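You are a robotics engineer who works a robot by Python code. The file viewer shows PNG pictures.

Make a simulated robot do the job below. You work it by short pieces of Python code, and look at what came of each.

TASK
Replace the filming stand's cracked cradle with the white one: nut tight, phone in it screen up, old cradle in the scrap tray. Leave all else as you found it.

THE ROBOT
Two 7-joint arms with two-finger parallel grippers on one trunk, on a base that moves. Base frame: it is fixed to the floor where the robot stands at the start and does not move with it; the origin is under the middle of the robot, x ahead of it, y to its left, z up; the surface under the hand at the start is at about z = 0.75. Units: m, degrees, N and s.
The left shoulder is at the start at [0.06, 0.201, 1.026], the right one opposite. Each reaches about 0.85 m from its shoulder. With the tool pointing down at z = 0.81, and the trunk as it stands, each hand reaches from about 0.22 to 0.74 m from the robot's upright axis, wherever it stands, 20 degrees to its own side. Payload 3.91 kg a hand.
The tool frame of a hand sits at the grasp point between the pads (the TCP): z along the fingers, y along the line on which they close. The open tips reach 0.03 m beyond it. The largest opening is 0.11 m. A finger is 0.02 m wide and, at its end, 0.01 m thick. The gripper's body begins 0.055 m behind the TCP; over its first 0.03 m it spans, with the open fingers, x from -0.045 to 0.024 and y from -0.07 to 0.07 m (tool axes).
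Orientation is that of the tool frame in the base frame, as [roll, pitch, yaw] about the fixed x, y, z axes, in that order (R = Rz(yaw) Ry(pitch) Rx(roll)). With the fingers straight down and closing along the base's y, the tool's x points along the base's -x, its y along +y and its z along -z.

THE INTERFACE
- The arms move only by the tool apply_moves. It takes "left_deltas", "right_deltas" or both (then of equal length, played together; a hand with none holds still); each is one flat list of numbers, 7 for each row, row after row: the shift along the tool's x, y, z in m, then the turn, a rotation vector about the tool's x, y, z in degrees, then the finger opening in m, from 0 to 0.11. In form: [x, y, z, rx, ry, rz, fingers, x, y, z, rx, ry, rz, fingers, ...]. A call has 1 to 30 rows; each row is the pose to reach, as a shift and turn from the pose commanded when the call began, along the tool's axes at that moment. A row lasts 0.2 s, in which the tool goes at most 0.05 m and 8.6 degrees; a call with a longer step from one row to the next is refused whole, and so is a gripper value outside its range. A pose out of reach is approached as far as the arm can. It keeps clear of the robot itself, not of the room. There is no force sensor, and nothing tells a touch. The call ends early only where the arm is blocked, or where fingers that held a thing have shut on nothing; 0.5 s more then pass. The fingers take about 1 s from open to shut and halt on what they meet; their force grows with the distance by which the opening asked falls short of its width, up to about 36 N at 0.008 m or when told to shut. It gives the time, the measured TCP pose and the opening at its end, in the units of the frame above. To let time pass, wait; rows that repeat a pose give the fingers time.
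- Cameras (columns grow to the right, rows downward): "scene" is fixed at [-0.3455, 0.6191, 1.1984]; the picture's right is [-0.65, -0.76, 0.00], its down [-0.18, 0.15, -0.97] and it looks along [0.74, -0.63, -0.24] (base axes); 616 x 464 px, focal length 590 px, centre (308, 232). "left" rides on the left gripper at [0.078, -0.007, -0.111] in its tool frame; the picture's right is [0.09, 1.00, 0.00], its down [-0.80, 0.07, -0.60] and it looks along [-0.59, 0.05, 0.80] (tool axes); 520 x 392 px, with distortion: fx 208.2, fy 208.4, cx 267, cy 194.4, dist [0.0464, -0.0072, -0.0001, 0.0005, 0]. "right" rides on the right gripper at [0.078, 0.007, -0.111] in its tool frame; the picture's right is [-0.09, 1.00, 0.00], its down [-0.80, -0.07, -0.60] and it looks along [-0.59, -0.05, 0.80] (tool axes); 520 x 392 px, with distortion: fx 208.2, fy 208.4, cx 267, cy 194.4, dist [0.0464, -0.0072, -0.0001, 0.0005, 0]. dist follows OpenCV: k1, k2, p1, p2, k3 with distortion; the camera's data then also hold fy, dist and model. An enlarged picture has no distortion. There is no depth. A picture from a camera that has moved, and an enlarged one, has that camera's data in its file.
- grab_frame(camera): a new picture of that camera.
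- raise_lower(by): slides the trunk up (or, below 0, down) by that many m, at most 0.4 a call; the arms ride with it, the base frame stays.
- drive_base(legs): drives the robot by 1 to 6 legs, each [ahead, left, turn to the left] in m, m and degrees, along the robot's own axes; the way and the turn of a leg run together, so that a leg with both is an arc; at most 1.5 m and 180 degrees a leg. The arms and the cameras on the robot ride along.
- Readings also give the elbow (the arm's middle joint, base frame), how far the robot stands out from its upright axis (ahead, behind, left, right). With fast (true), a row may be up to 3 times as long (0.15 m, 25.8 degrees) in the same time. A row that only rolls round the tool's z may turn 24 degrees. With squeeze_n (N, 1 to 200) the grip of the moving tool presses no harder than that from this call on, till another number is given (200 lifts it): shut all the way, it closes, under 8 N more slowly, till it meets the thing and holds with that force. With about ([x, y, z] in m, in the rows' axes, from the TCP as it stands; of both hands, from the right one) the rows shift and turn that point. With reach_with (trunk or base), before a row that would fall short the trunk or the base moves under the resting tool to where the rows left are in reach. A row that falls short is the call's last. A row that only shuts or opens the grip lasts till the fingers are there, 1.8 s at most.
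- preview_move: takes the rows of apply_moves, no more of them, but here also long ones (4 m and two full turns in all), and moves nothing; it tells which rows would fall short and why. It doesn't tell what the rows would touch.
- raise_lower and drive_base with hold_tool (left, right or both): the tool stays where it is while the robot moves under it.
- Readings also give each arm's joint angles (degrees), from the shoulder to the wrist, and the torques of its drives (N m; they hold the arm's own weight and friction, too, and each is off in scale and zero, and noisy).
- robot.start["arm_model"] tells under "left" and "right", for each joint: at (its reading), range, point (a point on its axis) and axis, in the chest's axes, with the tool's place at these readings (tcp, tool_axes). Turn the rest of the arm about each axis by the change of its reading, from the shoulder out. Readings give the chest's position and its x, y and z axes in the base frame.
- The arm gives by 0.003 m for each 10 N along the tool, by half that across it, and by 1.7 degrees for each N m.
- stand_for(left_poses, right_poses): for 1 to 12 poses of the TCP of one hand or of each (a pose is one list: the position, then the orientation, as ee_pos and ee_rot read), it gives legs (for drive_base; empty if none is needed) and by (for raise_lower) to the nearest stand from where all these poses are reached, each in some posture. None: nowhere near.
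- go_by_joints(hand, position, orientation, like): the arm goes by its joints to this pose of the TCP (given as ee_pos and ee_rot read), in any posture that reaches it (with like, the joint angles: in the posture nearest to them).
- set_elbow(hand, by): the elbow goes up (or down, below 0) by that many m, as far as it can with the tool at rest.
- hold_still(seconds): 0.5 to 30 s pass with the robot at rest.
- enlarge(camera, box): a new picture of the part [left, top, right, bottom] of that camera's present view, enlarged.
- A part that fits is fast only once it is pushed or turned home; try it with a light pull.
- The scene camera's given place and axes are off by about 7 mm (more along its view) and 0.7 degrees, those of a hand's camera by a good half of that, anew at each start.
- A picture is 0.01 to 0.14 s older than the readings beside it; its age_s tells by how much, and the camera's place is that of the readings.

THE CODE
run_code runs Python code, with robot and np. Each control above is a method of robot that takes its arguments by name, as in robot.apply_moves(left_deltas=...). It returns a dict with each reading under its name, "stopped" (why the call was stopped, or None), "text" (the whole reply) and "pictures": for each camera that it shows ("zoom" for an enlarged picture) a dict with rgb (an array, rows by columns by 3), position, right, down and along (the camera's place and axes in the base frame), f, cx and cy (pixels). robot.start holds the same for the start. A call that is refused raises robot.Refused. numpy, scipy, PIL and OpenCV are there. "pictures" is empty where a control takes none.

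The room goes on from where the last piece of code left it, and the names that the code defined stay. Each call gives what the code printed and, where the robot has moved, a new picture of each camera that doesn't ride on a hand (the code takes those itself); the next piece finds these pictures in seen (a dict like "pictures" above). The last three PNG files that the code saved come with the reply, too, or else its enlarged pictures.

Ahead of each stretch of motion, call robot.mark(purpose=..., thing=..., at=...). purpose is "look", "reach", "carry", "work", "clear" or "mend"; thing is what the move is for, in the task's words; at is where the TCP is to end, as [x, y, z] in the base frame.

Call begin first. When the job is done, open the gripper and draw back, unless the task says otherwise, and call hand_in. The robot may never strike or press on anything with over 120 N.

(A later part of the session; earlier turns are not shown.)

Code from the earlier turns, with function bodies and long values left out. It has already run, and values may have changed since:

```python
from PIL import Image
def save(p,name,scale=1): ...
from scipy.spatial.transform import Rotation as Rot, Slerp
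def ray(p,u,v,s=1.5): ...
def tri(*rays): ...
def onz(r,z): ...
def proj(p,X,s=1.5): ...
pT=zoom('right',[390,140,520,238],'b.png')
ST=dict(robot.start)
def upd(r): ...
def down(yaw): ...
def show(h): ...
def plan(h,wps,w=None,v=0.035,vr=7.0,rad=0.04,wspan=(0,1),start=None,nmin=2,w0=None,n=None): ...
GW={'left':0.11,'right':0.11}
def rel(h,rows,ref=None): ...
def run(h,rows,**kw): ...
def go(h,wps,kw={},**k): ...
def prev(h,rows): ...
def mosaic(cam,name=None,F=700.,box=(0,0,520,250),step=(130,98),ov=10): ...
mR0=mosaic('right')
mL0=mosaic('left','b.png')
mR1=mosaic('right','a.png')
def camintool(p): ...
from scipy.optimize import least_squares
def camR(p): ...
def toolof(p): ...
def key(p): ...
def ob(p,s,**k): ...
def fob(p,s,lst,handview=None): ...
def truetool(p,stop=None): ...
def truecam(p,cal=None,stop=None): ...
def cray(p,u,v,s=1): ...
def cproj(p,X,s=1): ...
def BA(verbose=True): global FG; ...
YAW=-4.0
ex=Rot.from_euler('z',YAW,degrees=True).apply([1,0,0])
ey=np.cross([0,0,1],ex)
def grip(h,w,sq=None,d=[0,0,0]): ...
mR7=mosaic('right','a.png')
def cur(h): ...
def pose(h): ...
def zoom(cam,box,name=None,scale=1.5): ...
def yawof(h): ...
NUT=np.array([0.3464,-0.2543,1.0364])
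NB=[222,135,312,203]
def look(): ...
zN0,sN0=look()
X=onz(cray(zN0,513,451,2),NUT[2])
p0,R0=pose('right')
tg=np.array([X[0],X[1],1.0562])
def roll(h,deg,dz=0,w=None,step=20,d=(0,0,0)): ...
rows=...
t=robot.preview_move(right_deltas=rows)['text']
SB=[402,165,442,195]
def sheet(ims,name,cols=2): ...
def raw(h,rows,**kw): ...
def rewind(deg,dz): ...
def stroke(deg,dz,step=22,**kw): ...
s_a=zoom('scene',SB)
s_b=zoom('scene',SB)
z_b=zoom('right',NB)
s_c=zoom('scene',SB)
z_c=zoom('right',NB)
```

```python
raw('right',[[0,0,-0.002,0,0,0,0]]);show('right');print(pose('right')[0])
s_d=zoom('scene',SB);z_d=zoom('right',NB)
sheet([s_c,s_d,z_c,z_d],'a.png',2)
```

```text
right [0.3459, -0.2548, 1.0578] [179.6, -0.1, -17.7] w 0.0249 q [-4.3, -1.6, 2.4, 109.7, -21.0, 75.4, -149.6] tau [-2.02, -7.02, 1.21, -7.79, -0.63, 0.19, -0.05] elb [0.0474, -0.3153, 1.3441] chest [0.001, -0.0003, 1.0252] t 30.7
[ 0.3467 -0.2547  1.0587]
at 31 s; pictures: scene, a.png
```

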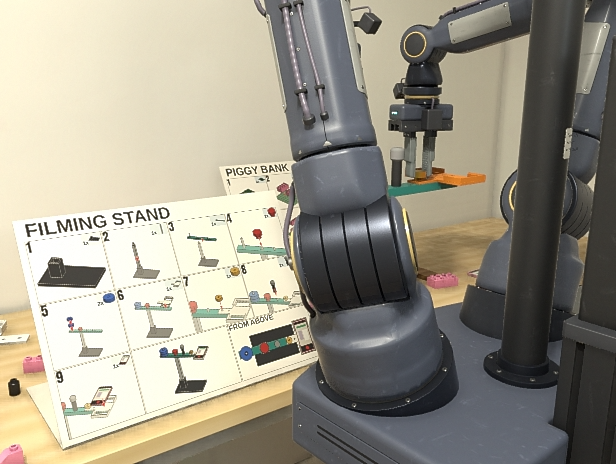

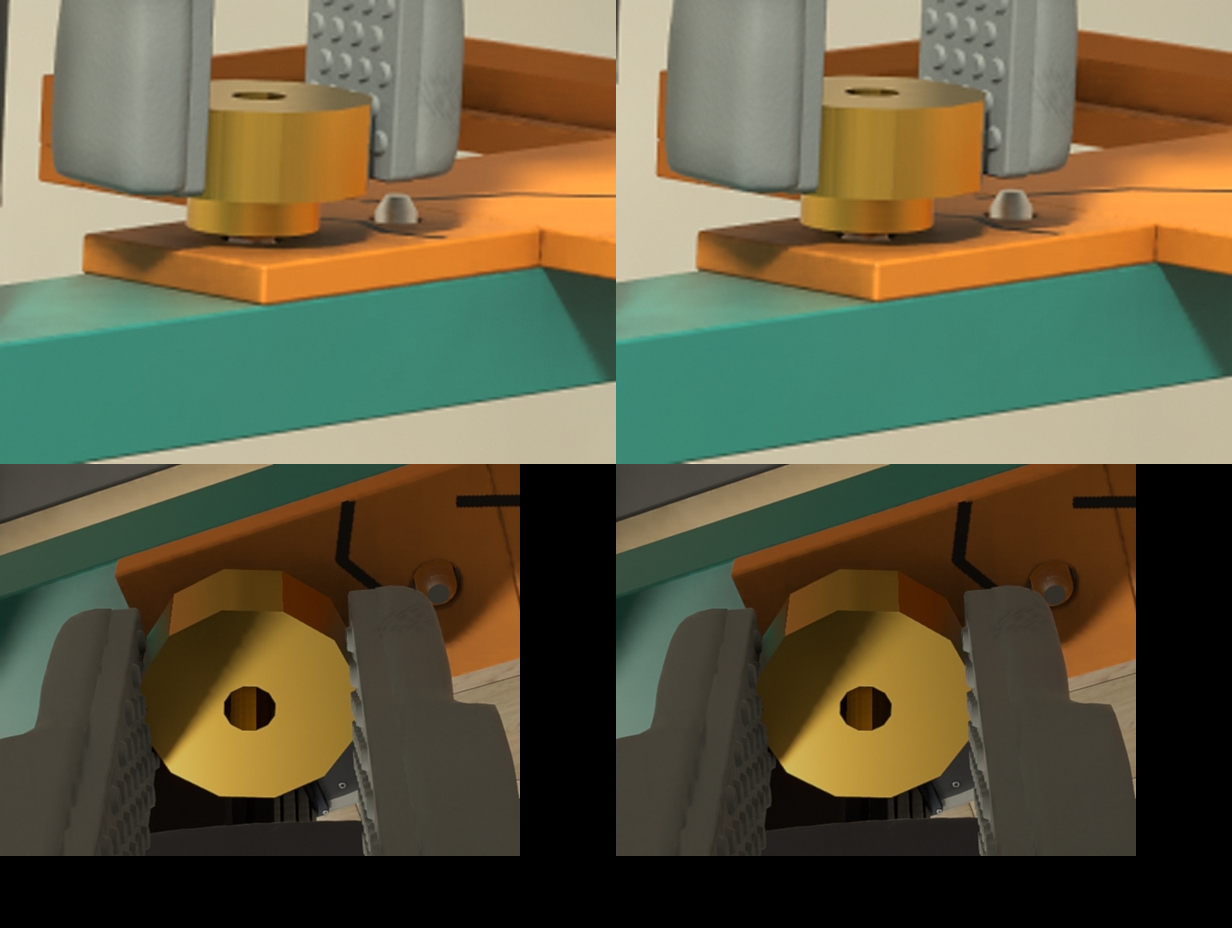

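```python
def rewind(deg,dz,dz0=0):
    n=int(np.ceil(abs(deg)/23.5))
    return raw('right',([[0,0,-dz0,0,0,0,0.037]] if dz0 else [])+[[0,0,-dz0,0,0,0,0.038]]+[[0,0,-dz0-dz*i/n,0,0,-deg*i/n,0.038] for i in range(1,n+1)])
raw('right',[[0,0,0,0,0,0,0.037]]+[[0,0,0.0035*i/13,0,0,300*i/13,0.037] for i in range(1,14)]);print(pose('right')[0],yawof('right'))
s_b=zoom('scene',SB);z_b=zoom('right',NB)
stroke(300,0.003);show('right');print(pose('right')[0],yawof('right'))
s_e=zoom('scene',SB);z_e=zoom('right',NB)
sheet([s_c,s_b,s_e,z_c,z_b,z_e],'a.png',3)
```

```text
[ 0.3461 -0.2552  1.0562] -137.72289066734334
right [0.3474, -0.255, 1.058] [179.8, 0.1, -17.5] w 0.0266 q [-4.6, -1.6, 1.9, 109.6, -20.7, 75.4, -150.1] tau [-1.61, -7.03, 0.94, -7.74, -0.61, 0.03, -0.09] elb [0.05, -0.3173, 1.3414] chest [0.001, -0.0003, 1.0253] t 38.2
[ 0.347  -0.2546  1.0588] 162.52684866390615
at 38 s; pictures: scene, a.png
```

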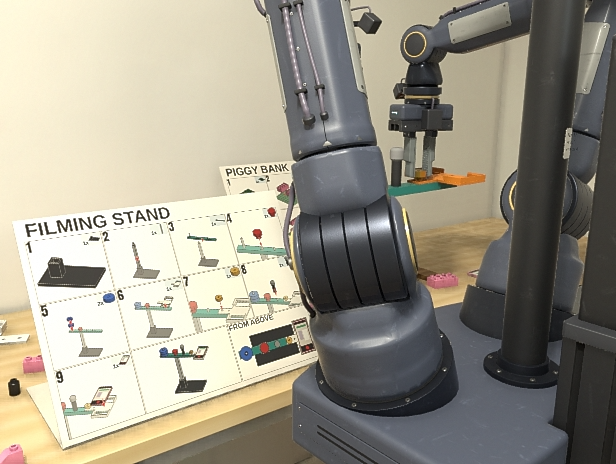

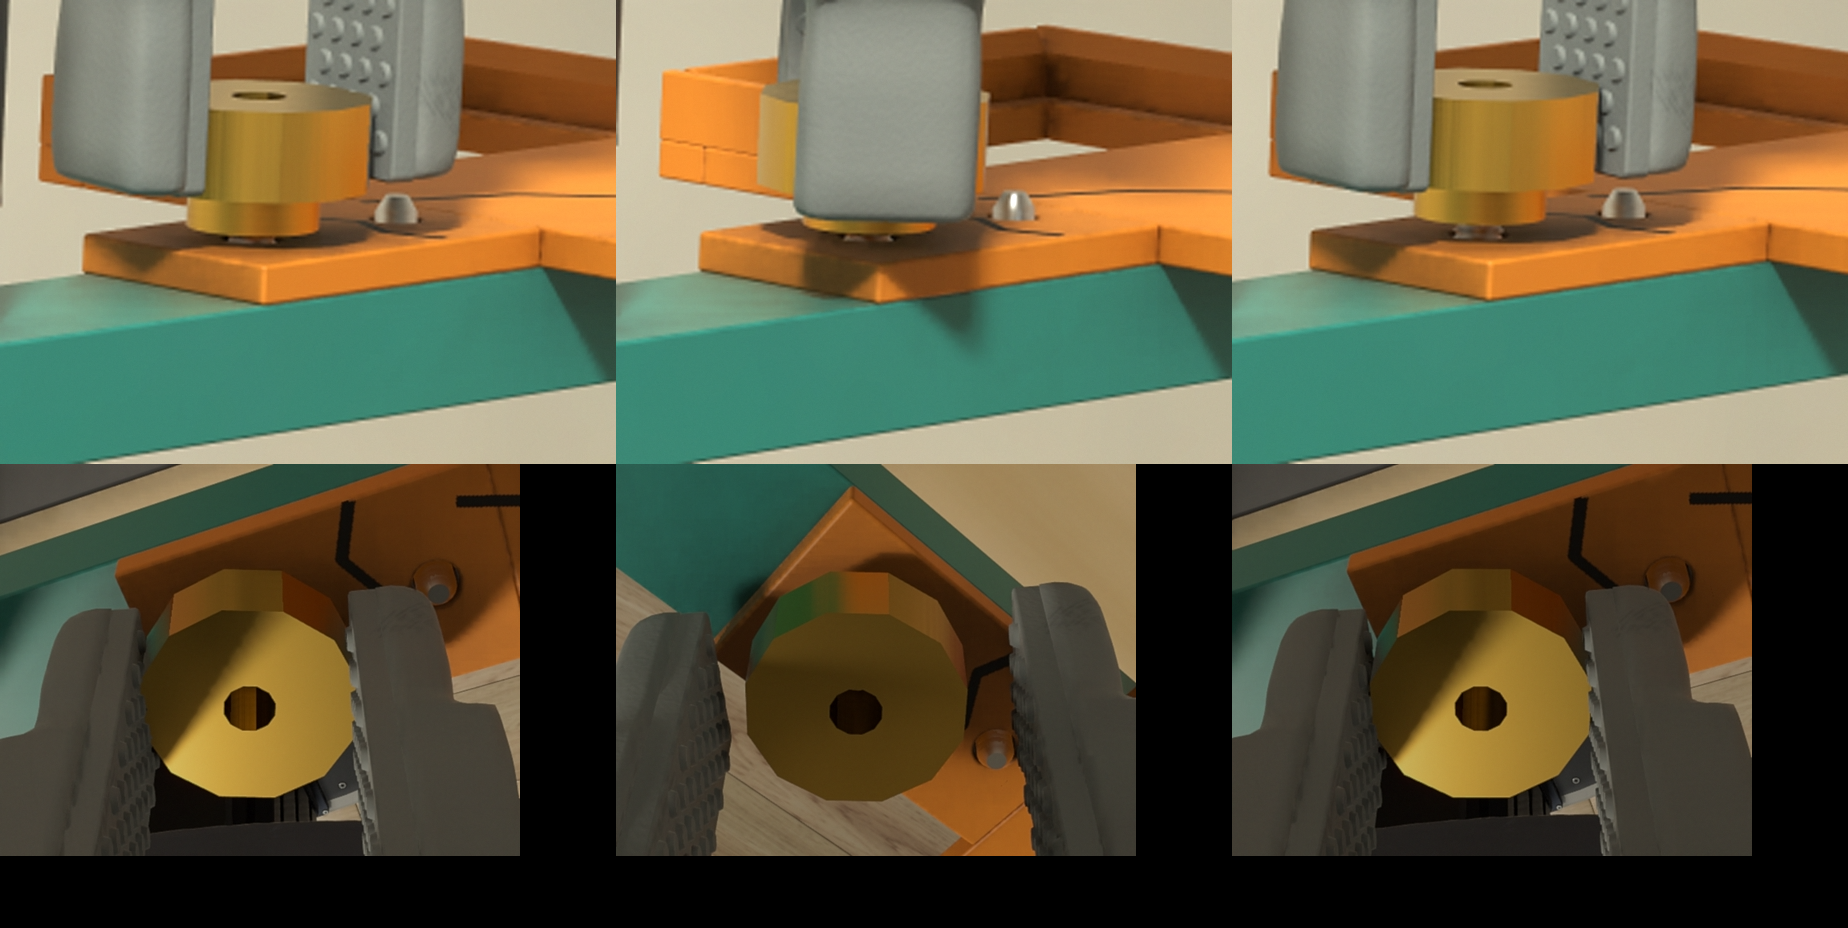

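```python
def unscrew():
    global s_e,z_e
    s_p,z_p=s_e,z_e
    raw('right',[[0,0,0,0,0,0,0.037]]+[[0,0,0.002*i/13,0,0,300*i/13,0.037] for i in range(1,14)]);print(pose('right')[0],yawof('right'))
    s_b=zoom('scene',SB);z_b=zoom('right',NB)
    stroke(300,0.003);show('right');print(pose('right')[0],yawof('right'))
    s_e=zoom('scene',SB);z_e=zoom('right',NB)
    sheet([s_p,s_b,s_e,z_p,z_b,z_e],'a.png',3)
unscrew()
```

```text
[ 0.3478 -0.2552  1.0582] -137.76991852572047
right [0.3466, -0.2544, 1.061] [179.7, 0.1, -17.4] w 0.0268 q [-4.9, -1.6, 1.8, 109.3, -20.8, 75.8, -150.1] tau [-1.93, -6.46, 1.27, -8.27, -0.62, -0.12, -0.1] elb [0.0489, -0.319, 1.3463] chest [0.0008, -0.0005, 1.0254] t 45.6
[ 0.3472 -0.254   1.0605] 162.62493030212516
at 46 s; pictures: scene, a.png
```

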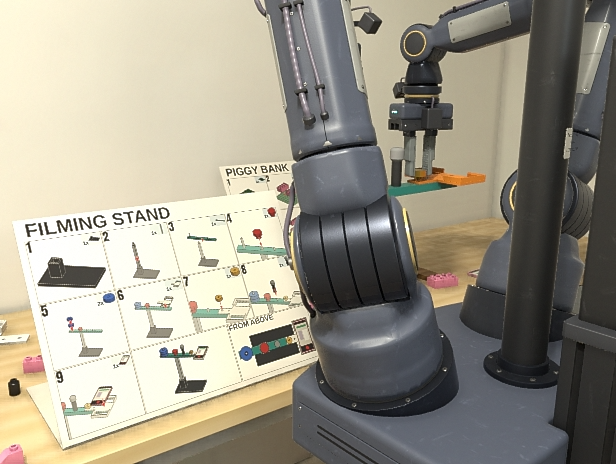

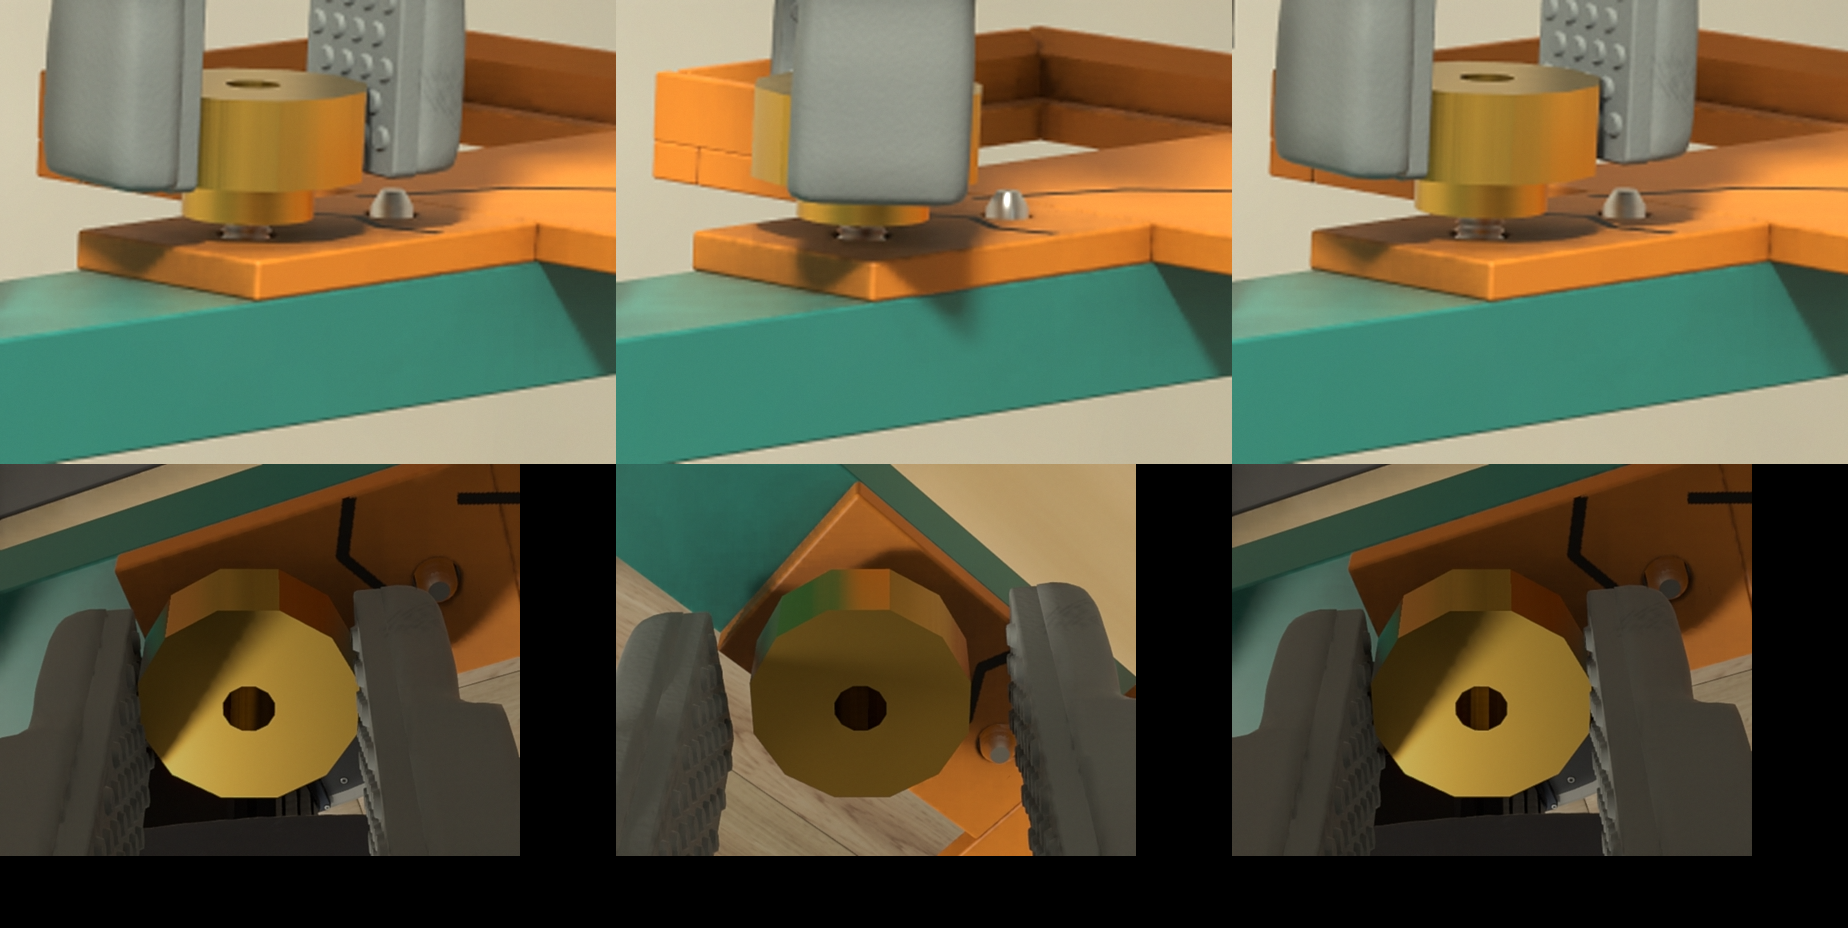

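```python
def unscrew(dn=0.0026):
    global s_e,z_e
    s_p,z_p=s_e,z_e
    raw('right',[[0,0,0,0,0,0,0.037]]+[[0,0,dn*i/13,0,0,300*i/13,0.037] for i in range(1,14)]);print(pose('right')[0],yawof('right'))
    s_b=zoom('scene',SB);z_b=zoom('right',NB)
    stroke(300,0.003);show('right');print(pose('right')[0],yawof('right'))
    s_e=zoom('scene',SB);z_e=zoom('right',NB)
    sheet([s_p,s_b,s_e,z_p,z_b,z_e],'a.png',3)
unscrew()
```

```text
[ 0.3481 -0.2558  1.0599] -137.7705999922047
right [0.3469, -0.2567, 1.0628] [180.0, -0.1, -17.7] w 0.0251 q [-4.9, -1.9, 1.7, 109.0, -20.6, 75.9, -150.2] tau [-1.28, -4.08, 1.03, -6.37, 0.11, 0.02, -0.07] elb [0.0499, -0.3195, 1.3459] chest [0.0007, -0.0005, 1.0254] t 52.8
[ 0.3466 -0.256   1.0625] 162.3389939694999
at 53 s; pictures: scene, a.png
```

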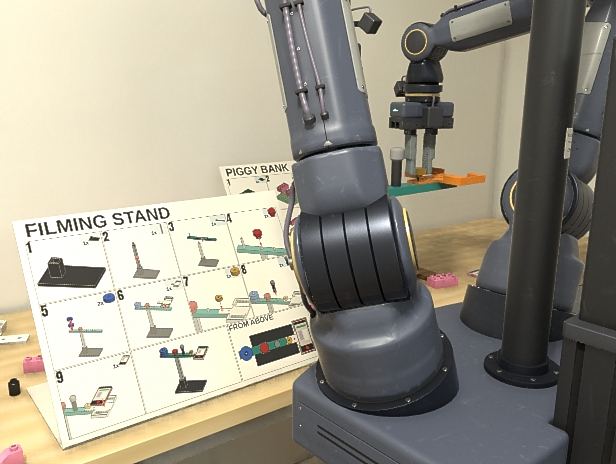

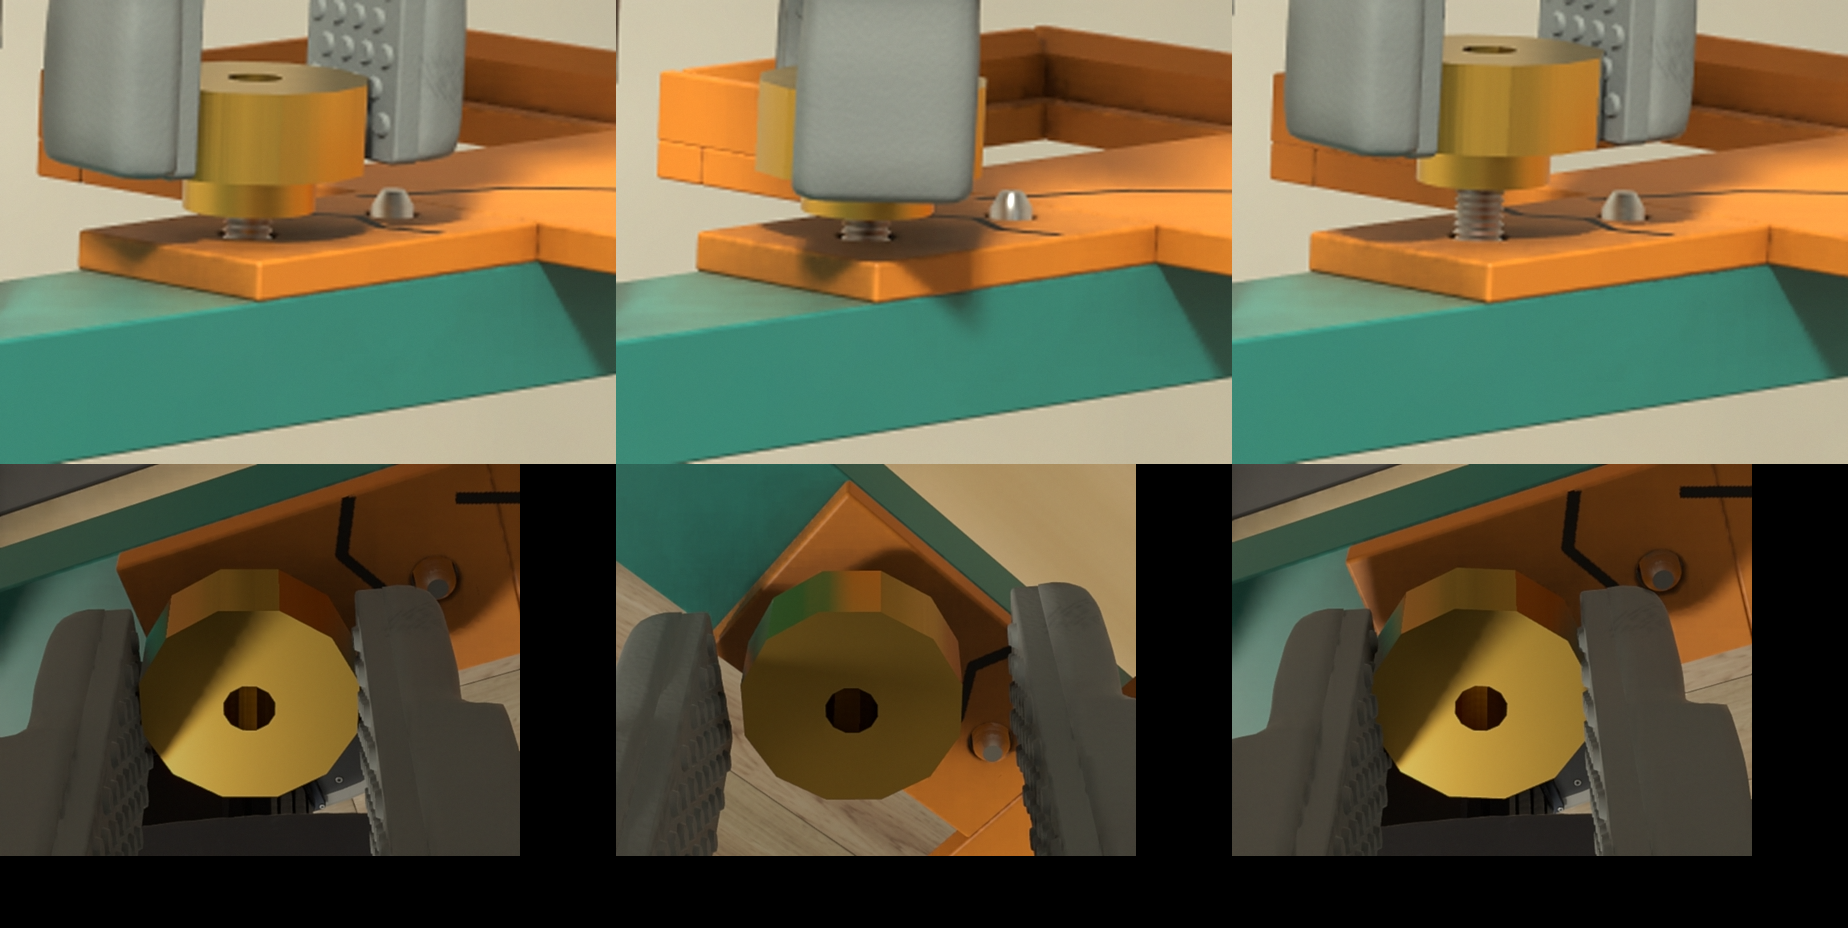

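```python
NUT_FREE=pose('right')
robot.mark(purpose='carry',thing='nut',at=[0.35,-0.53,1.10])
raw('right',[[0,0,-0.004,0,0,0,0],[0,0,-0.011,0,0,0,0],[0,0,-0.02,0,0,0,0]]);show('right')
sF=zoom('scene',[392,150,452,195],'b.png',2);zF=zoom('right',NB,'c.png',1.5)
if ST['right_joint torques'][3]>-7.3:
    p0,R0=pose('right')
    go('right',[([0.35,-0.53,1.10],None)],v=0.04);show('right')
mL1=mosaic('left','a.png',box=(200,100,520,250),F=1100)
```

```text
right [0.3461, -0.2553, 1.0816] [-179.9, -0.1, -18.0] w 0.0251 q [-5.6, -2.7, 2.4, 106.4, -20.2, 79.6, -150.0] tau [-2.15, -4.92, 1.35, -6.15, 0.26, 0.03, 0.01] elb [0.0428, -0.3192, 1.3426] chest [0.0007, -0.0006, 1.0254] t 53.8
right [0.3506, -0.5321, 1.0992] [-179.9, -0.1, -18.0] w 0.0251 q [-87.7, -34.4, -81.0, 74.3, -56.8, 105.2, -172.2] tau [-2.26, 15.82, 3.24, -3.39, 0.11, -0.05, -0.06] elb [0.0526, -0.476, 1.2213] chest [0.0015, -0.0017, 1.0251] t 57.0
at 57 s; pictures: scene, b.png, c.png, a.png
```

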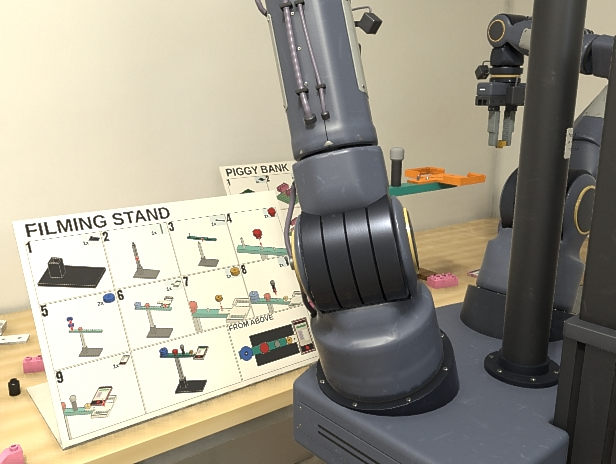

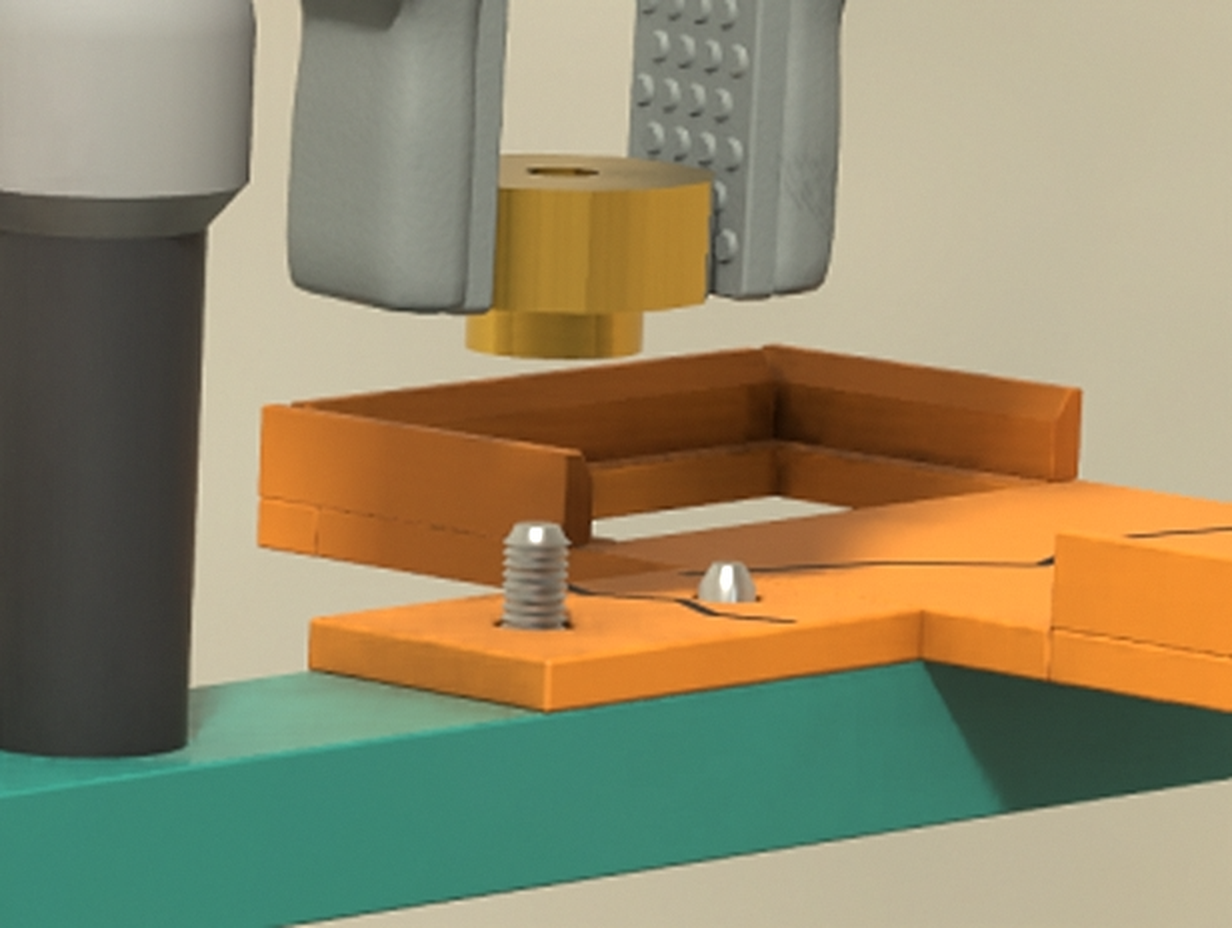

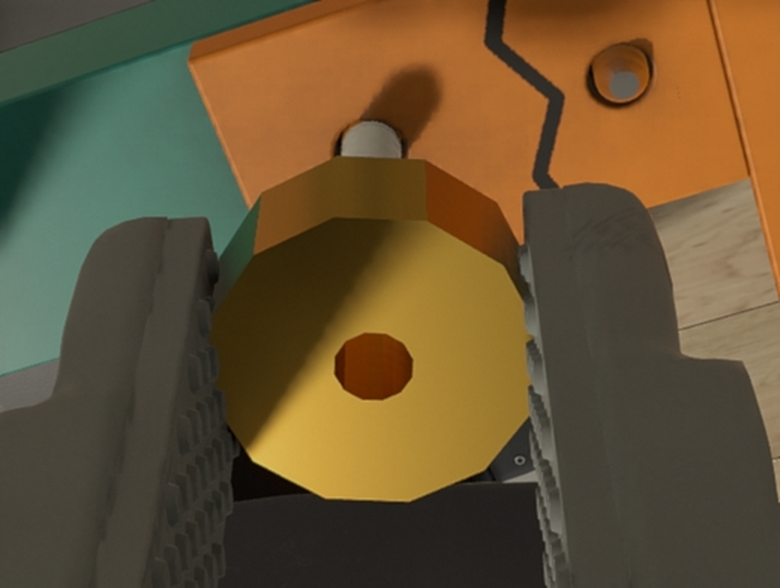

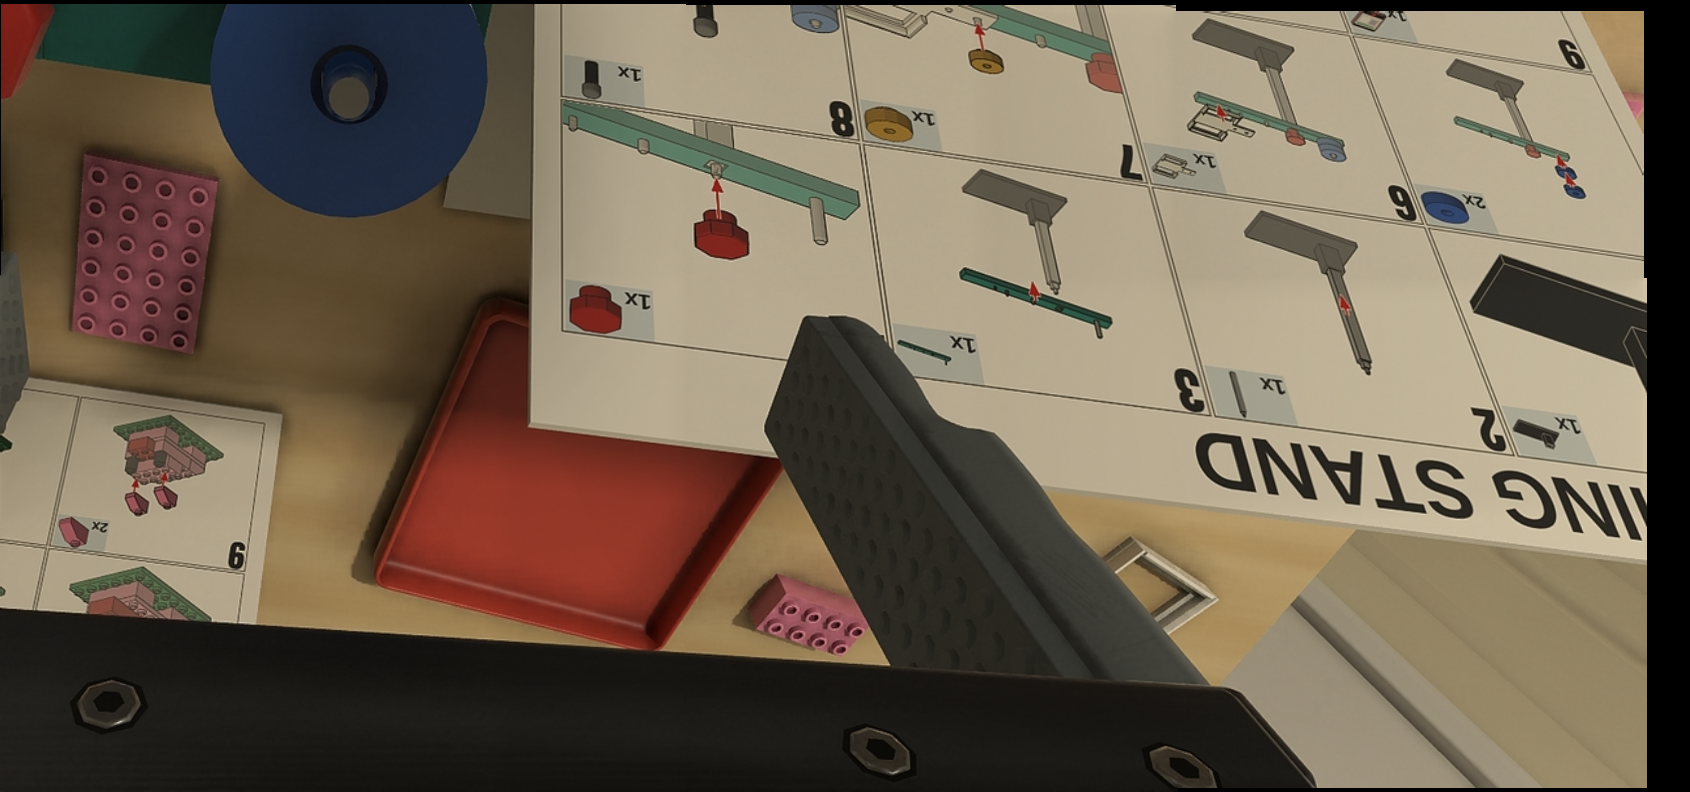

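```python
print('tray NL',tri(cray(mR1,1691,556),cray(mR0,1593,561)),'FL',tri(cray(mR1,1535,746),cray(mR0,1476,707),cray(mL0,1093,749)),'FR',tri(cray(mR1,1326,735),cray(mL0,911,706)),'NR',tri(cray(mR0,1410,531),cray(mL0,977,536)))
print('white',[onz(cray(pT,*uv,1.5),z) for uv,z in(((712,314),.755),((741,327),.755),((732,459),.764),((655,428),.764))],[onz(cray(mL1,*uv),0.764) for uv in((1219,599),(1134,538))])
print('sheet top',onz(cray(mL0,1720,692),1.0167),onz(cray(mL0,1009,605),1.0167),onz(cray(mL0,1645,275),0.753), 'foot',onz(cray(mL0,956,467),0.752))
AM=robot.start['arm_model']
def fk(h,q):
    m=AM[h];R=Rot.identity();t=np.zeros(3);P=[]
    for i in range(7):
        p=np.array(m['point'][i]);P.append(R.apply(p)+t)
        Ri=Rot.from_rotvec(np.array(m['axis'][i])*np.radians(q[i]-m['at'][i]));t=t+R.apply(p-Ri.apply(p));R=R*Ri
    return np.array(P),R.apply(m['tcp'])+t,R*Rot.from_matrix(np.array(m['tool_axes']).T)
P,t,R_=fk('right',ST['right_joint angles']);print(t+ST['chest position'],P[3]+ST['chest position'])
def ik(h,pos,Rt,chest,q0,hd=0):
    Rc=Rot.from_euler('z',hd,degrees=True);pos=Rc.inv().apply(np.array(pos)-chest);Rt=Rc.inv()*Rt;rg=np.array(AM[h]['range'])
    def f(q):
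        P,t,R=fk(h,q);return np.concatenate([(t-pos)*1000,(R*Rt.inv()).as_rotvec(degrees=True)*3,(q-q0)*0.002,[q[2]*0.02]])
    s=least_squares(f,np.clip(q0,rg[:,0]+1,rg[:,1]-1),bounds=(rg[:,0],rg[:,1]));P,t,R=fk(h,s.x)
    return s.x,Rc.apply(P)+chest,np.linalg.norm(t-pos)
SH=[np.array([0.4553,0.0,1.017]),np.array([0.49,0.425,1.017])]
def clear(P):
    E=np.linspace(SH[0],SH[1],50);A=np.concatenate([np.linspace(P[i],P[j],30) for i,j in((1,3),(3,4),(4,5),(5,6))])
    return np.linalg.norm(A[:,None]-E[None],axis=2).min()
q0=np.array(ST['left_joint angles'])
for base in[(0,0),(0.05,0),(0.08,0),(0.1,0),(0.08,0.12),(0.1,0.15),(0,-0.1)]:
    ch=np.array([base[0],base[1],1.144]);print(base)
    for n,pos,yw in(('old near',[0.29,-0.323,1.047],-4),('far',[0.393,-0.33,1.047],-4),('tray',[0.63,0.10,0.787],-14),('white',[0.69,0.47,0.782],152)):
        qq=q0.copy();qq[6]=yw
        q,P,e=ik('left',pos,down(yw),ch,qq);print('  ',n,q.round(0),'err',round(e,4),'sheet',round(clear(P),3))
```

```text
tray NL (array([0.5831, 0.2049, 0.7779]), array([0.0007, 0.0007])) FL (array([0.7618, 0.1679, 0.7777]), array([0.0016, 0.0001, 0.0017])) FR (array([ 0.7209, -0.0138,  0.7789]), array([0.0013, 0.0013])) NR (array([0.5379, 0.0207, 0.7809]), array([0.0028, 0.0028]))
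white [array([0.7158, 0.3768, 0.755 ]), array([0.7274, 0.3994, 0.755 ]), array([0.8285, 0.4429, 0.764 ]), array([0.797 , 0.3801, 0.764 ])] [array([0.7008, 0.5026, 0.764 ]), array([0.6598, 0.4272, 0.764 ])]
sheet top [0.4742 0.3392 1.0167] [0.4554 0.0006 1.0167] [0.3304 0.4317 0.753 ] foot [0.4986 0.0004 0.752 ]
[ 0.3495 -0.53    1.101 ] [ 0.0524 -0.4768  1.2224]
(0, 0)
   old near [-66.  73.  -0.  52.  -8.  74.  66.] err 0.0 sheet 0.397
   far [-58.  87.  -0.  22. -10.  88.  56.] err 0.0 sheet 0.327
   tray [ -4.  86.  -0.  45. -25.  53.   6.] err 0.0 sheet 0.082
   white [ 26.  94.   0.   2. -19.  67. 129.] err 0.0237 sheet 0.017
(0.05, 0)
   old near [-71.  70.  -0.  59.  -7.  70.  70.] err 0.0 sheet 0.377
   far [-62.  79.  -0.  39.  -9.  80.  61.] err 0.0 sheet 0.339
   tray [ -5.  78.  -0.  64. -29.  44.  13.] err 0.0 sheet 0.108
   white [ 28.  94.   0.   2. -18.  74. 128.] err 0.0038 sheet 0.027
(0.08, 0)
   old near [-74.  69.  -0.  62.  -6.  69.  73.] err 0.0 sheet 0.354
   far [-65.  76.  -0.  45.  -9.  77.  64.] err 0.0 sheet 0.332
   tray [ -5.  75.  -1.  73. -32.  39.  18.] err 0.0 sheet 0.121
   white [ 29.  82.  -0.  27. -20.  62. 131.] err 0.0 sheet 0.072
(0.1, 0)
   old near [-76.  68.  -0.  64.  -5.  68.  75.] err 0.0 sheet 0.337
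   far [-66.  74.  -0.  49.  -8.  75.  66.] err 0.0 sheet 0.323
   tray [ -6.  74.  -1.  78. -35.  36.  21.] err 0.0 sheet 0.128
   white [ 30.  77.  -0.  38. -21.  57. 132.] err 0.0 sheet 0.09
(0.08, 0.12)
   old near [-77.  99.   0.   2.  -5.  95.  73.] err 0.009 sheet 0.304
   far [-69.  99.   0.   2.  -7.  88.  65.] err 0.0242 sheet 0.263
   tray [-18.  84.  -0.  61. -27.  45.  25.] err 0.0 sheet 0.112
   white [ 19.  76.  -0.  49. -24.  51. 148.] err 0.0 sheet 0.109
(0.1, 0.15)
   old near [-79. 100.   0.   2.  -4.  90.  75.] err 0.0192 sheet 0.296
   far [-71.  99.   0.   2.  -7.  85.  67.] err 0.0329 sheet 0.255
   tray [-22.  85.  -1.  63. -27.  44.  29.] err 0.0 sheet 0.118
   white [ 17.  73.  -0.  59. -27.  45. 153.] err 0.0 sheet 0.128
(0, -0.1)
   old near [-62.  57.  -0.  81. -10.  61.  65.] err 0.0 sheet 0.399
   far [-53.  65.  -0.  62. -13.  69.  55.] err 0.0 sheet 0.374
   tray [  5.  81.  -0.  49. -26.  51.  -3.] err 0.0 sheet 0.085
   white [ 33.  92.   0.   2. -18.  60. 122.] err 0.045 sheet 0.009
at 57 s; pictures: none, as the robot has not moved
```

```python
print([onz(cray(mR7,*uv),0.84) for uv in((672,572),(350,300),(45,130))],[onz(cray(mR0,*uv),0.25) for uv in((1130,142),(1340,118))],[onz(cray(mR0,*uv),0.0) for uv in((1503,165),(1690,168))])
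robot.mark(purpose='reach',thing='cracked cradle',at=[0.393,-0.331,1.046])
r=upd(robot.raise_lower(by=0.118));print(r['text'])
mL2=mosaic('left','a.png',F=500);mR8=mosaic('right','b.png',F=500)
```

```text
[array([ 0.1679, -0.2252,  0.84  ]), array([ 0.2082, -0.0417,  0.84  ]), array([0.2001, 0.0718, 0.84  ])] [array([ 0.2392, -0.1217,  0.25  ]), array([0.2376, 0.1388, 0.25  ])] [array([0.3281, 0.5406, 0.    ]), array([0.3583, 0.84  , 0.    ])]
clock: 59.0
left_ee_pos: [0.3754, -0.0443, 1.2774]
left_ee_rot: [179.9, -0.2, -180.0]
left_gripper_width: 0.1099
left_joint angles: [-47.0, 28.4, 1.1, 73.4, -13.8, 93.3, 49.1]
left_joint torques: [-3.75, -9.95, 1.48, -6.83, 0.02, 0.07, -0.04]
left_elbow: [0.1689, 0.193, 1.4616]
right_ee_pos: [0.3507, -0.5317, 1.2154]
right_ee_rot: [-179.9, -0.1, -18.0]
right_gripper_width: 0.0251
right_joint angles: [-87.6, -34.4, -81.3, 74.5, -56.7, 104.9, -172.3]
right_joint torques: [-2.14, 15.86, 3.44, -3.61, 0.18, 0.04, -0.12]
right_elbow: [0.0536, -0.4756, 1.3387]
trunk travel left (down, up): [-0.588, 0.002]
robot x, y, heading: [-0.0001, -0.0005, -0.2]
stands out: [0.449, 0.287, 0.297, 0.592]
chest position: [0.0009, -0.0022, 1.1442]
chest axes: [[1.0, 0.0, -0.0013], [0.0, 1.0, 0.0016], [0.0013, -0.0016, 1.0]]
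at 59 s; pictures: scene, a.png, b.png
```

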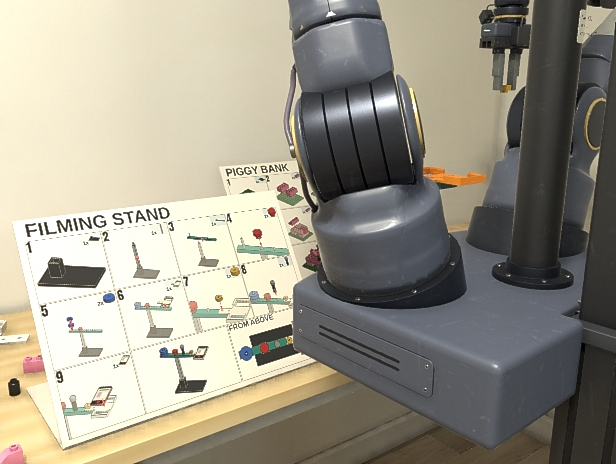

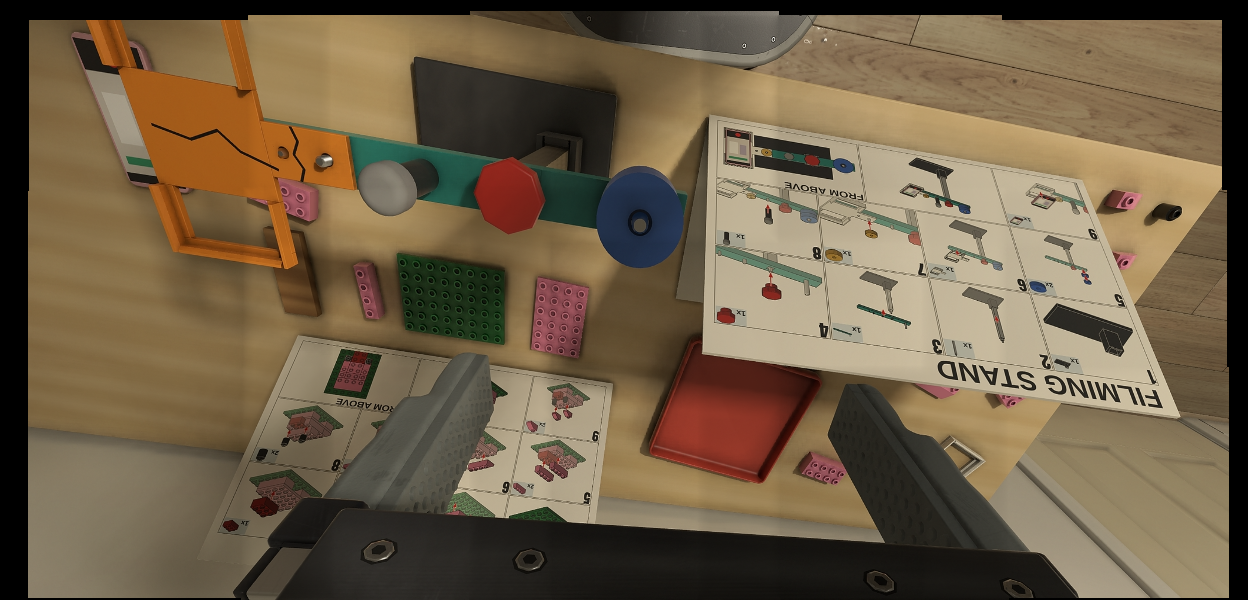

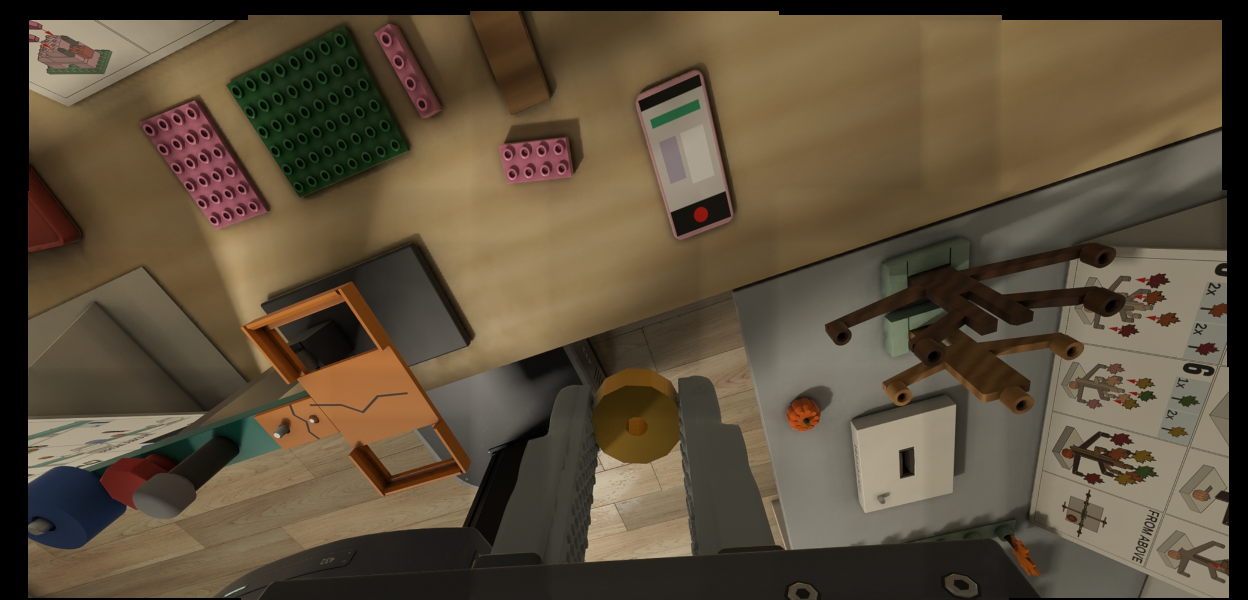

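```python
r=upd(robot.drive_base(legs=[[0.085,0,0]]));print(r['text'])
STUD=np.array([0.3464,-0.2545,1.0296])
crc=STUD-0.0725*ey; crc[2]=1.0296
gold=crc+0.051*ex
rows=plan('left',[([gold[0],gold[1]+0.01,1.20],down(YAW)),([gold[0],gold[1],1.085],None)],w=0.092,rad=0.07)
prev('left',rows)
zoom('scene',[300,60,560,256],'a.png');
```

```text
clock: 60.8
left_ee_pos: [0.4599, -0.0455, 1.2755]
left_ee_rot: [179.9, -0.2, -180.0]
left_gripper_width: 0.1099
left_joint angles: [-47.1, 28.5, 1.1, 73.3, -13.8, 93.4, 49.1]
left_joint torques: [-3.25, -9.13, 1.38, -6.67, 0.01, -0.05, -0.08]
left_elbow: [0.2542, 0.1925, 1.4635]
right_ee_pos: [0.4344, -0.5309, 1.2167]
right_ee_rot: [-179.9, -0.1, -18.0]
right_gripper_width: 0.0251
right_joint angles: [-87.6, -34.3, -81.2, 74.5, -56.6, 105.0, -172.3]
right_joint torques: [-2.42, 15.38, 3.1, -3.73, 0.09, -0.06, -0.05]
right_elbow: [0.1372, -0.474, 1.3422]
trunk travel left (down, up): [-0.588, 0.002]
robot x, y, heading: [0.0806, -0.0047, 0.0]
stands out: [0.449, 0.287, 0.297, 0.592]
chest position: [0.0858, -0.0012, 1.1444]
chest axes: [[1.0, 0.0001, -0.0011], [-0.0001, 1.0, 0.0015], [0.0011, -0.0015, 1.0]]
every row is in reach
at 61 s; pictures: scene, a.png
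```

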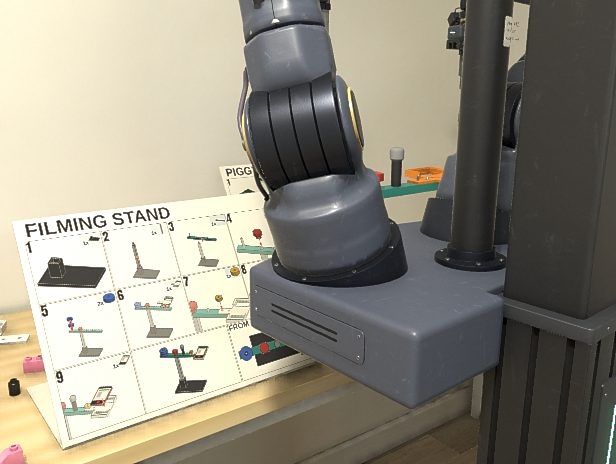

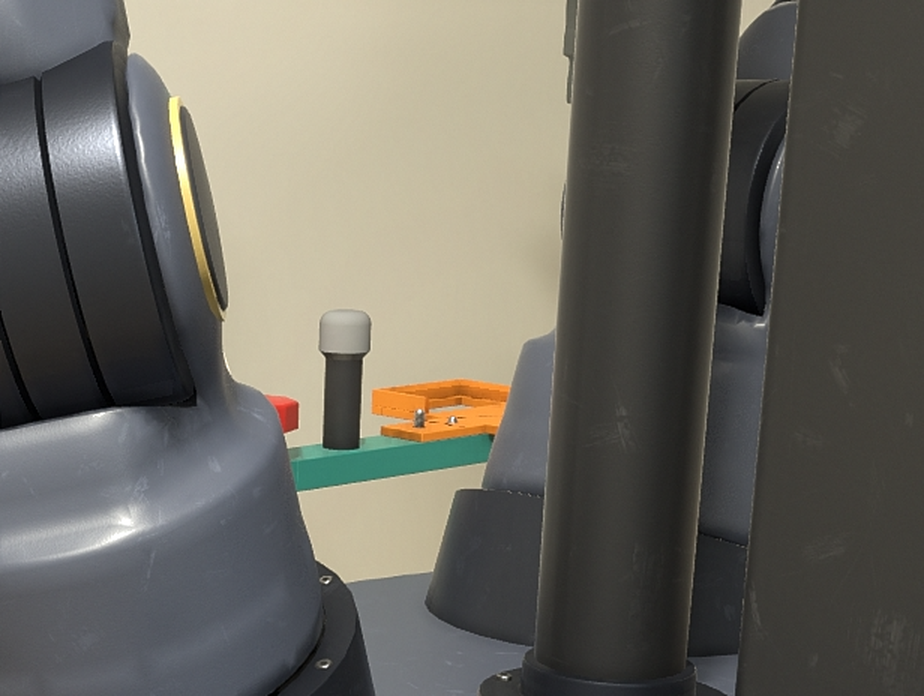

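```python
run('left',rows);show('left');print(pose('left')[0])
mL3=mosaic('left','a.png',box=(130,0,450,240),F=1000)
sL3=zoom('scene',[385,135,465,195],'b.png',2)
```

```text
left [0.3925, -0.3299, 1.0872] [180.0, 0.3, 176.1] w 0.0919 q [-64.3, 72.5, 3.8, 45.0, -12.0, 81.0, 65.9] tau [-3.45, -19.05, 0.95, -5.96, 0.07, -0.09, -0.01] elb [0.2827, -0.0383, 1.3426] chest [0.0865, -0.0023, 1.1451] t 64.7
[ 0.3928 -0.3297  1.0873]
at 65 s; pictures: scene, a.png, b.png
```

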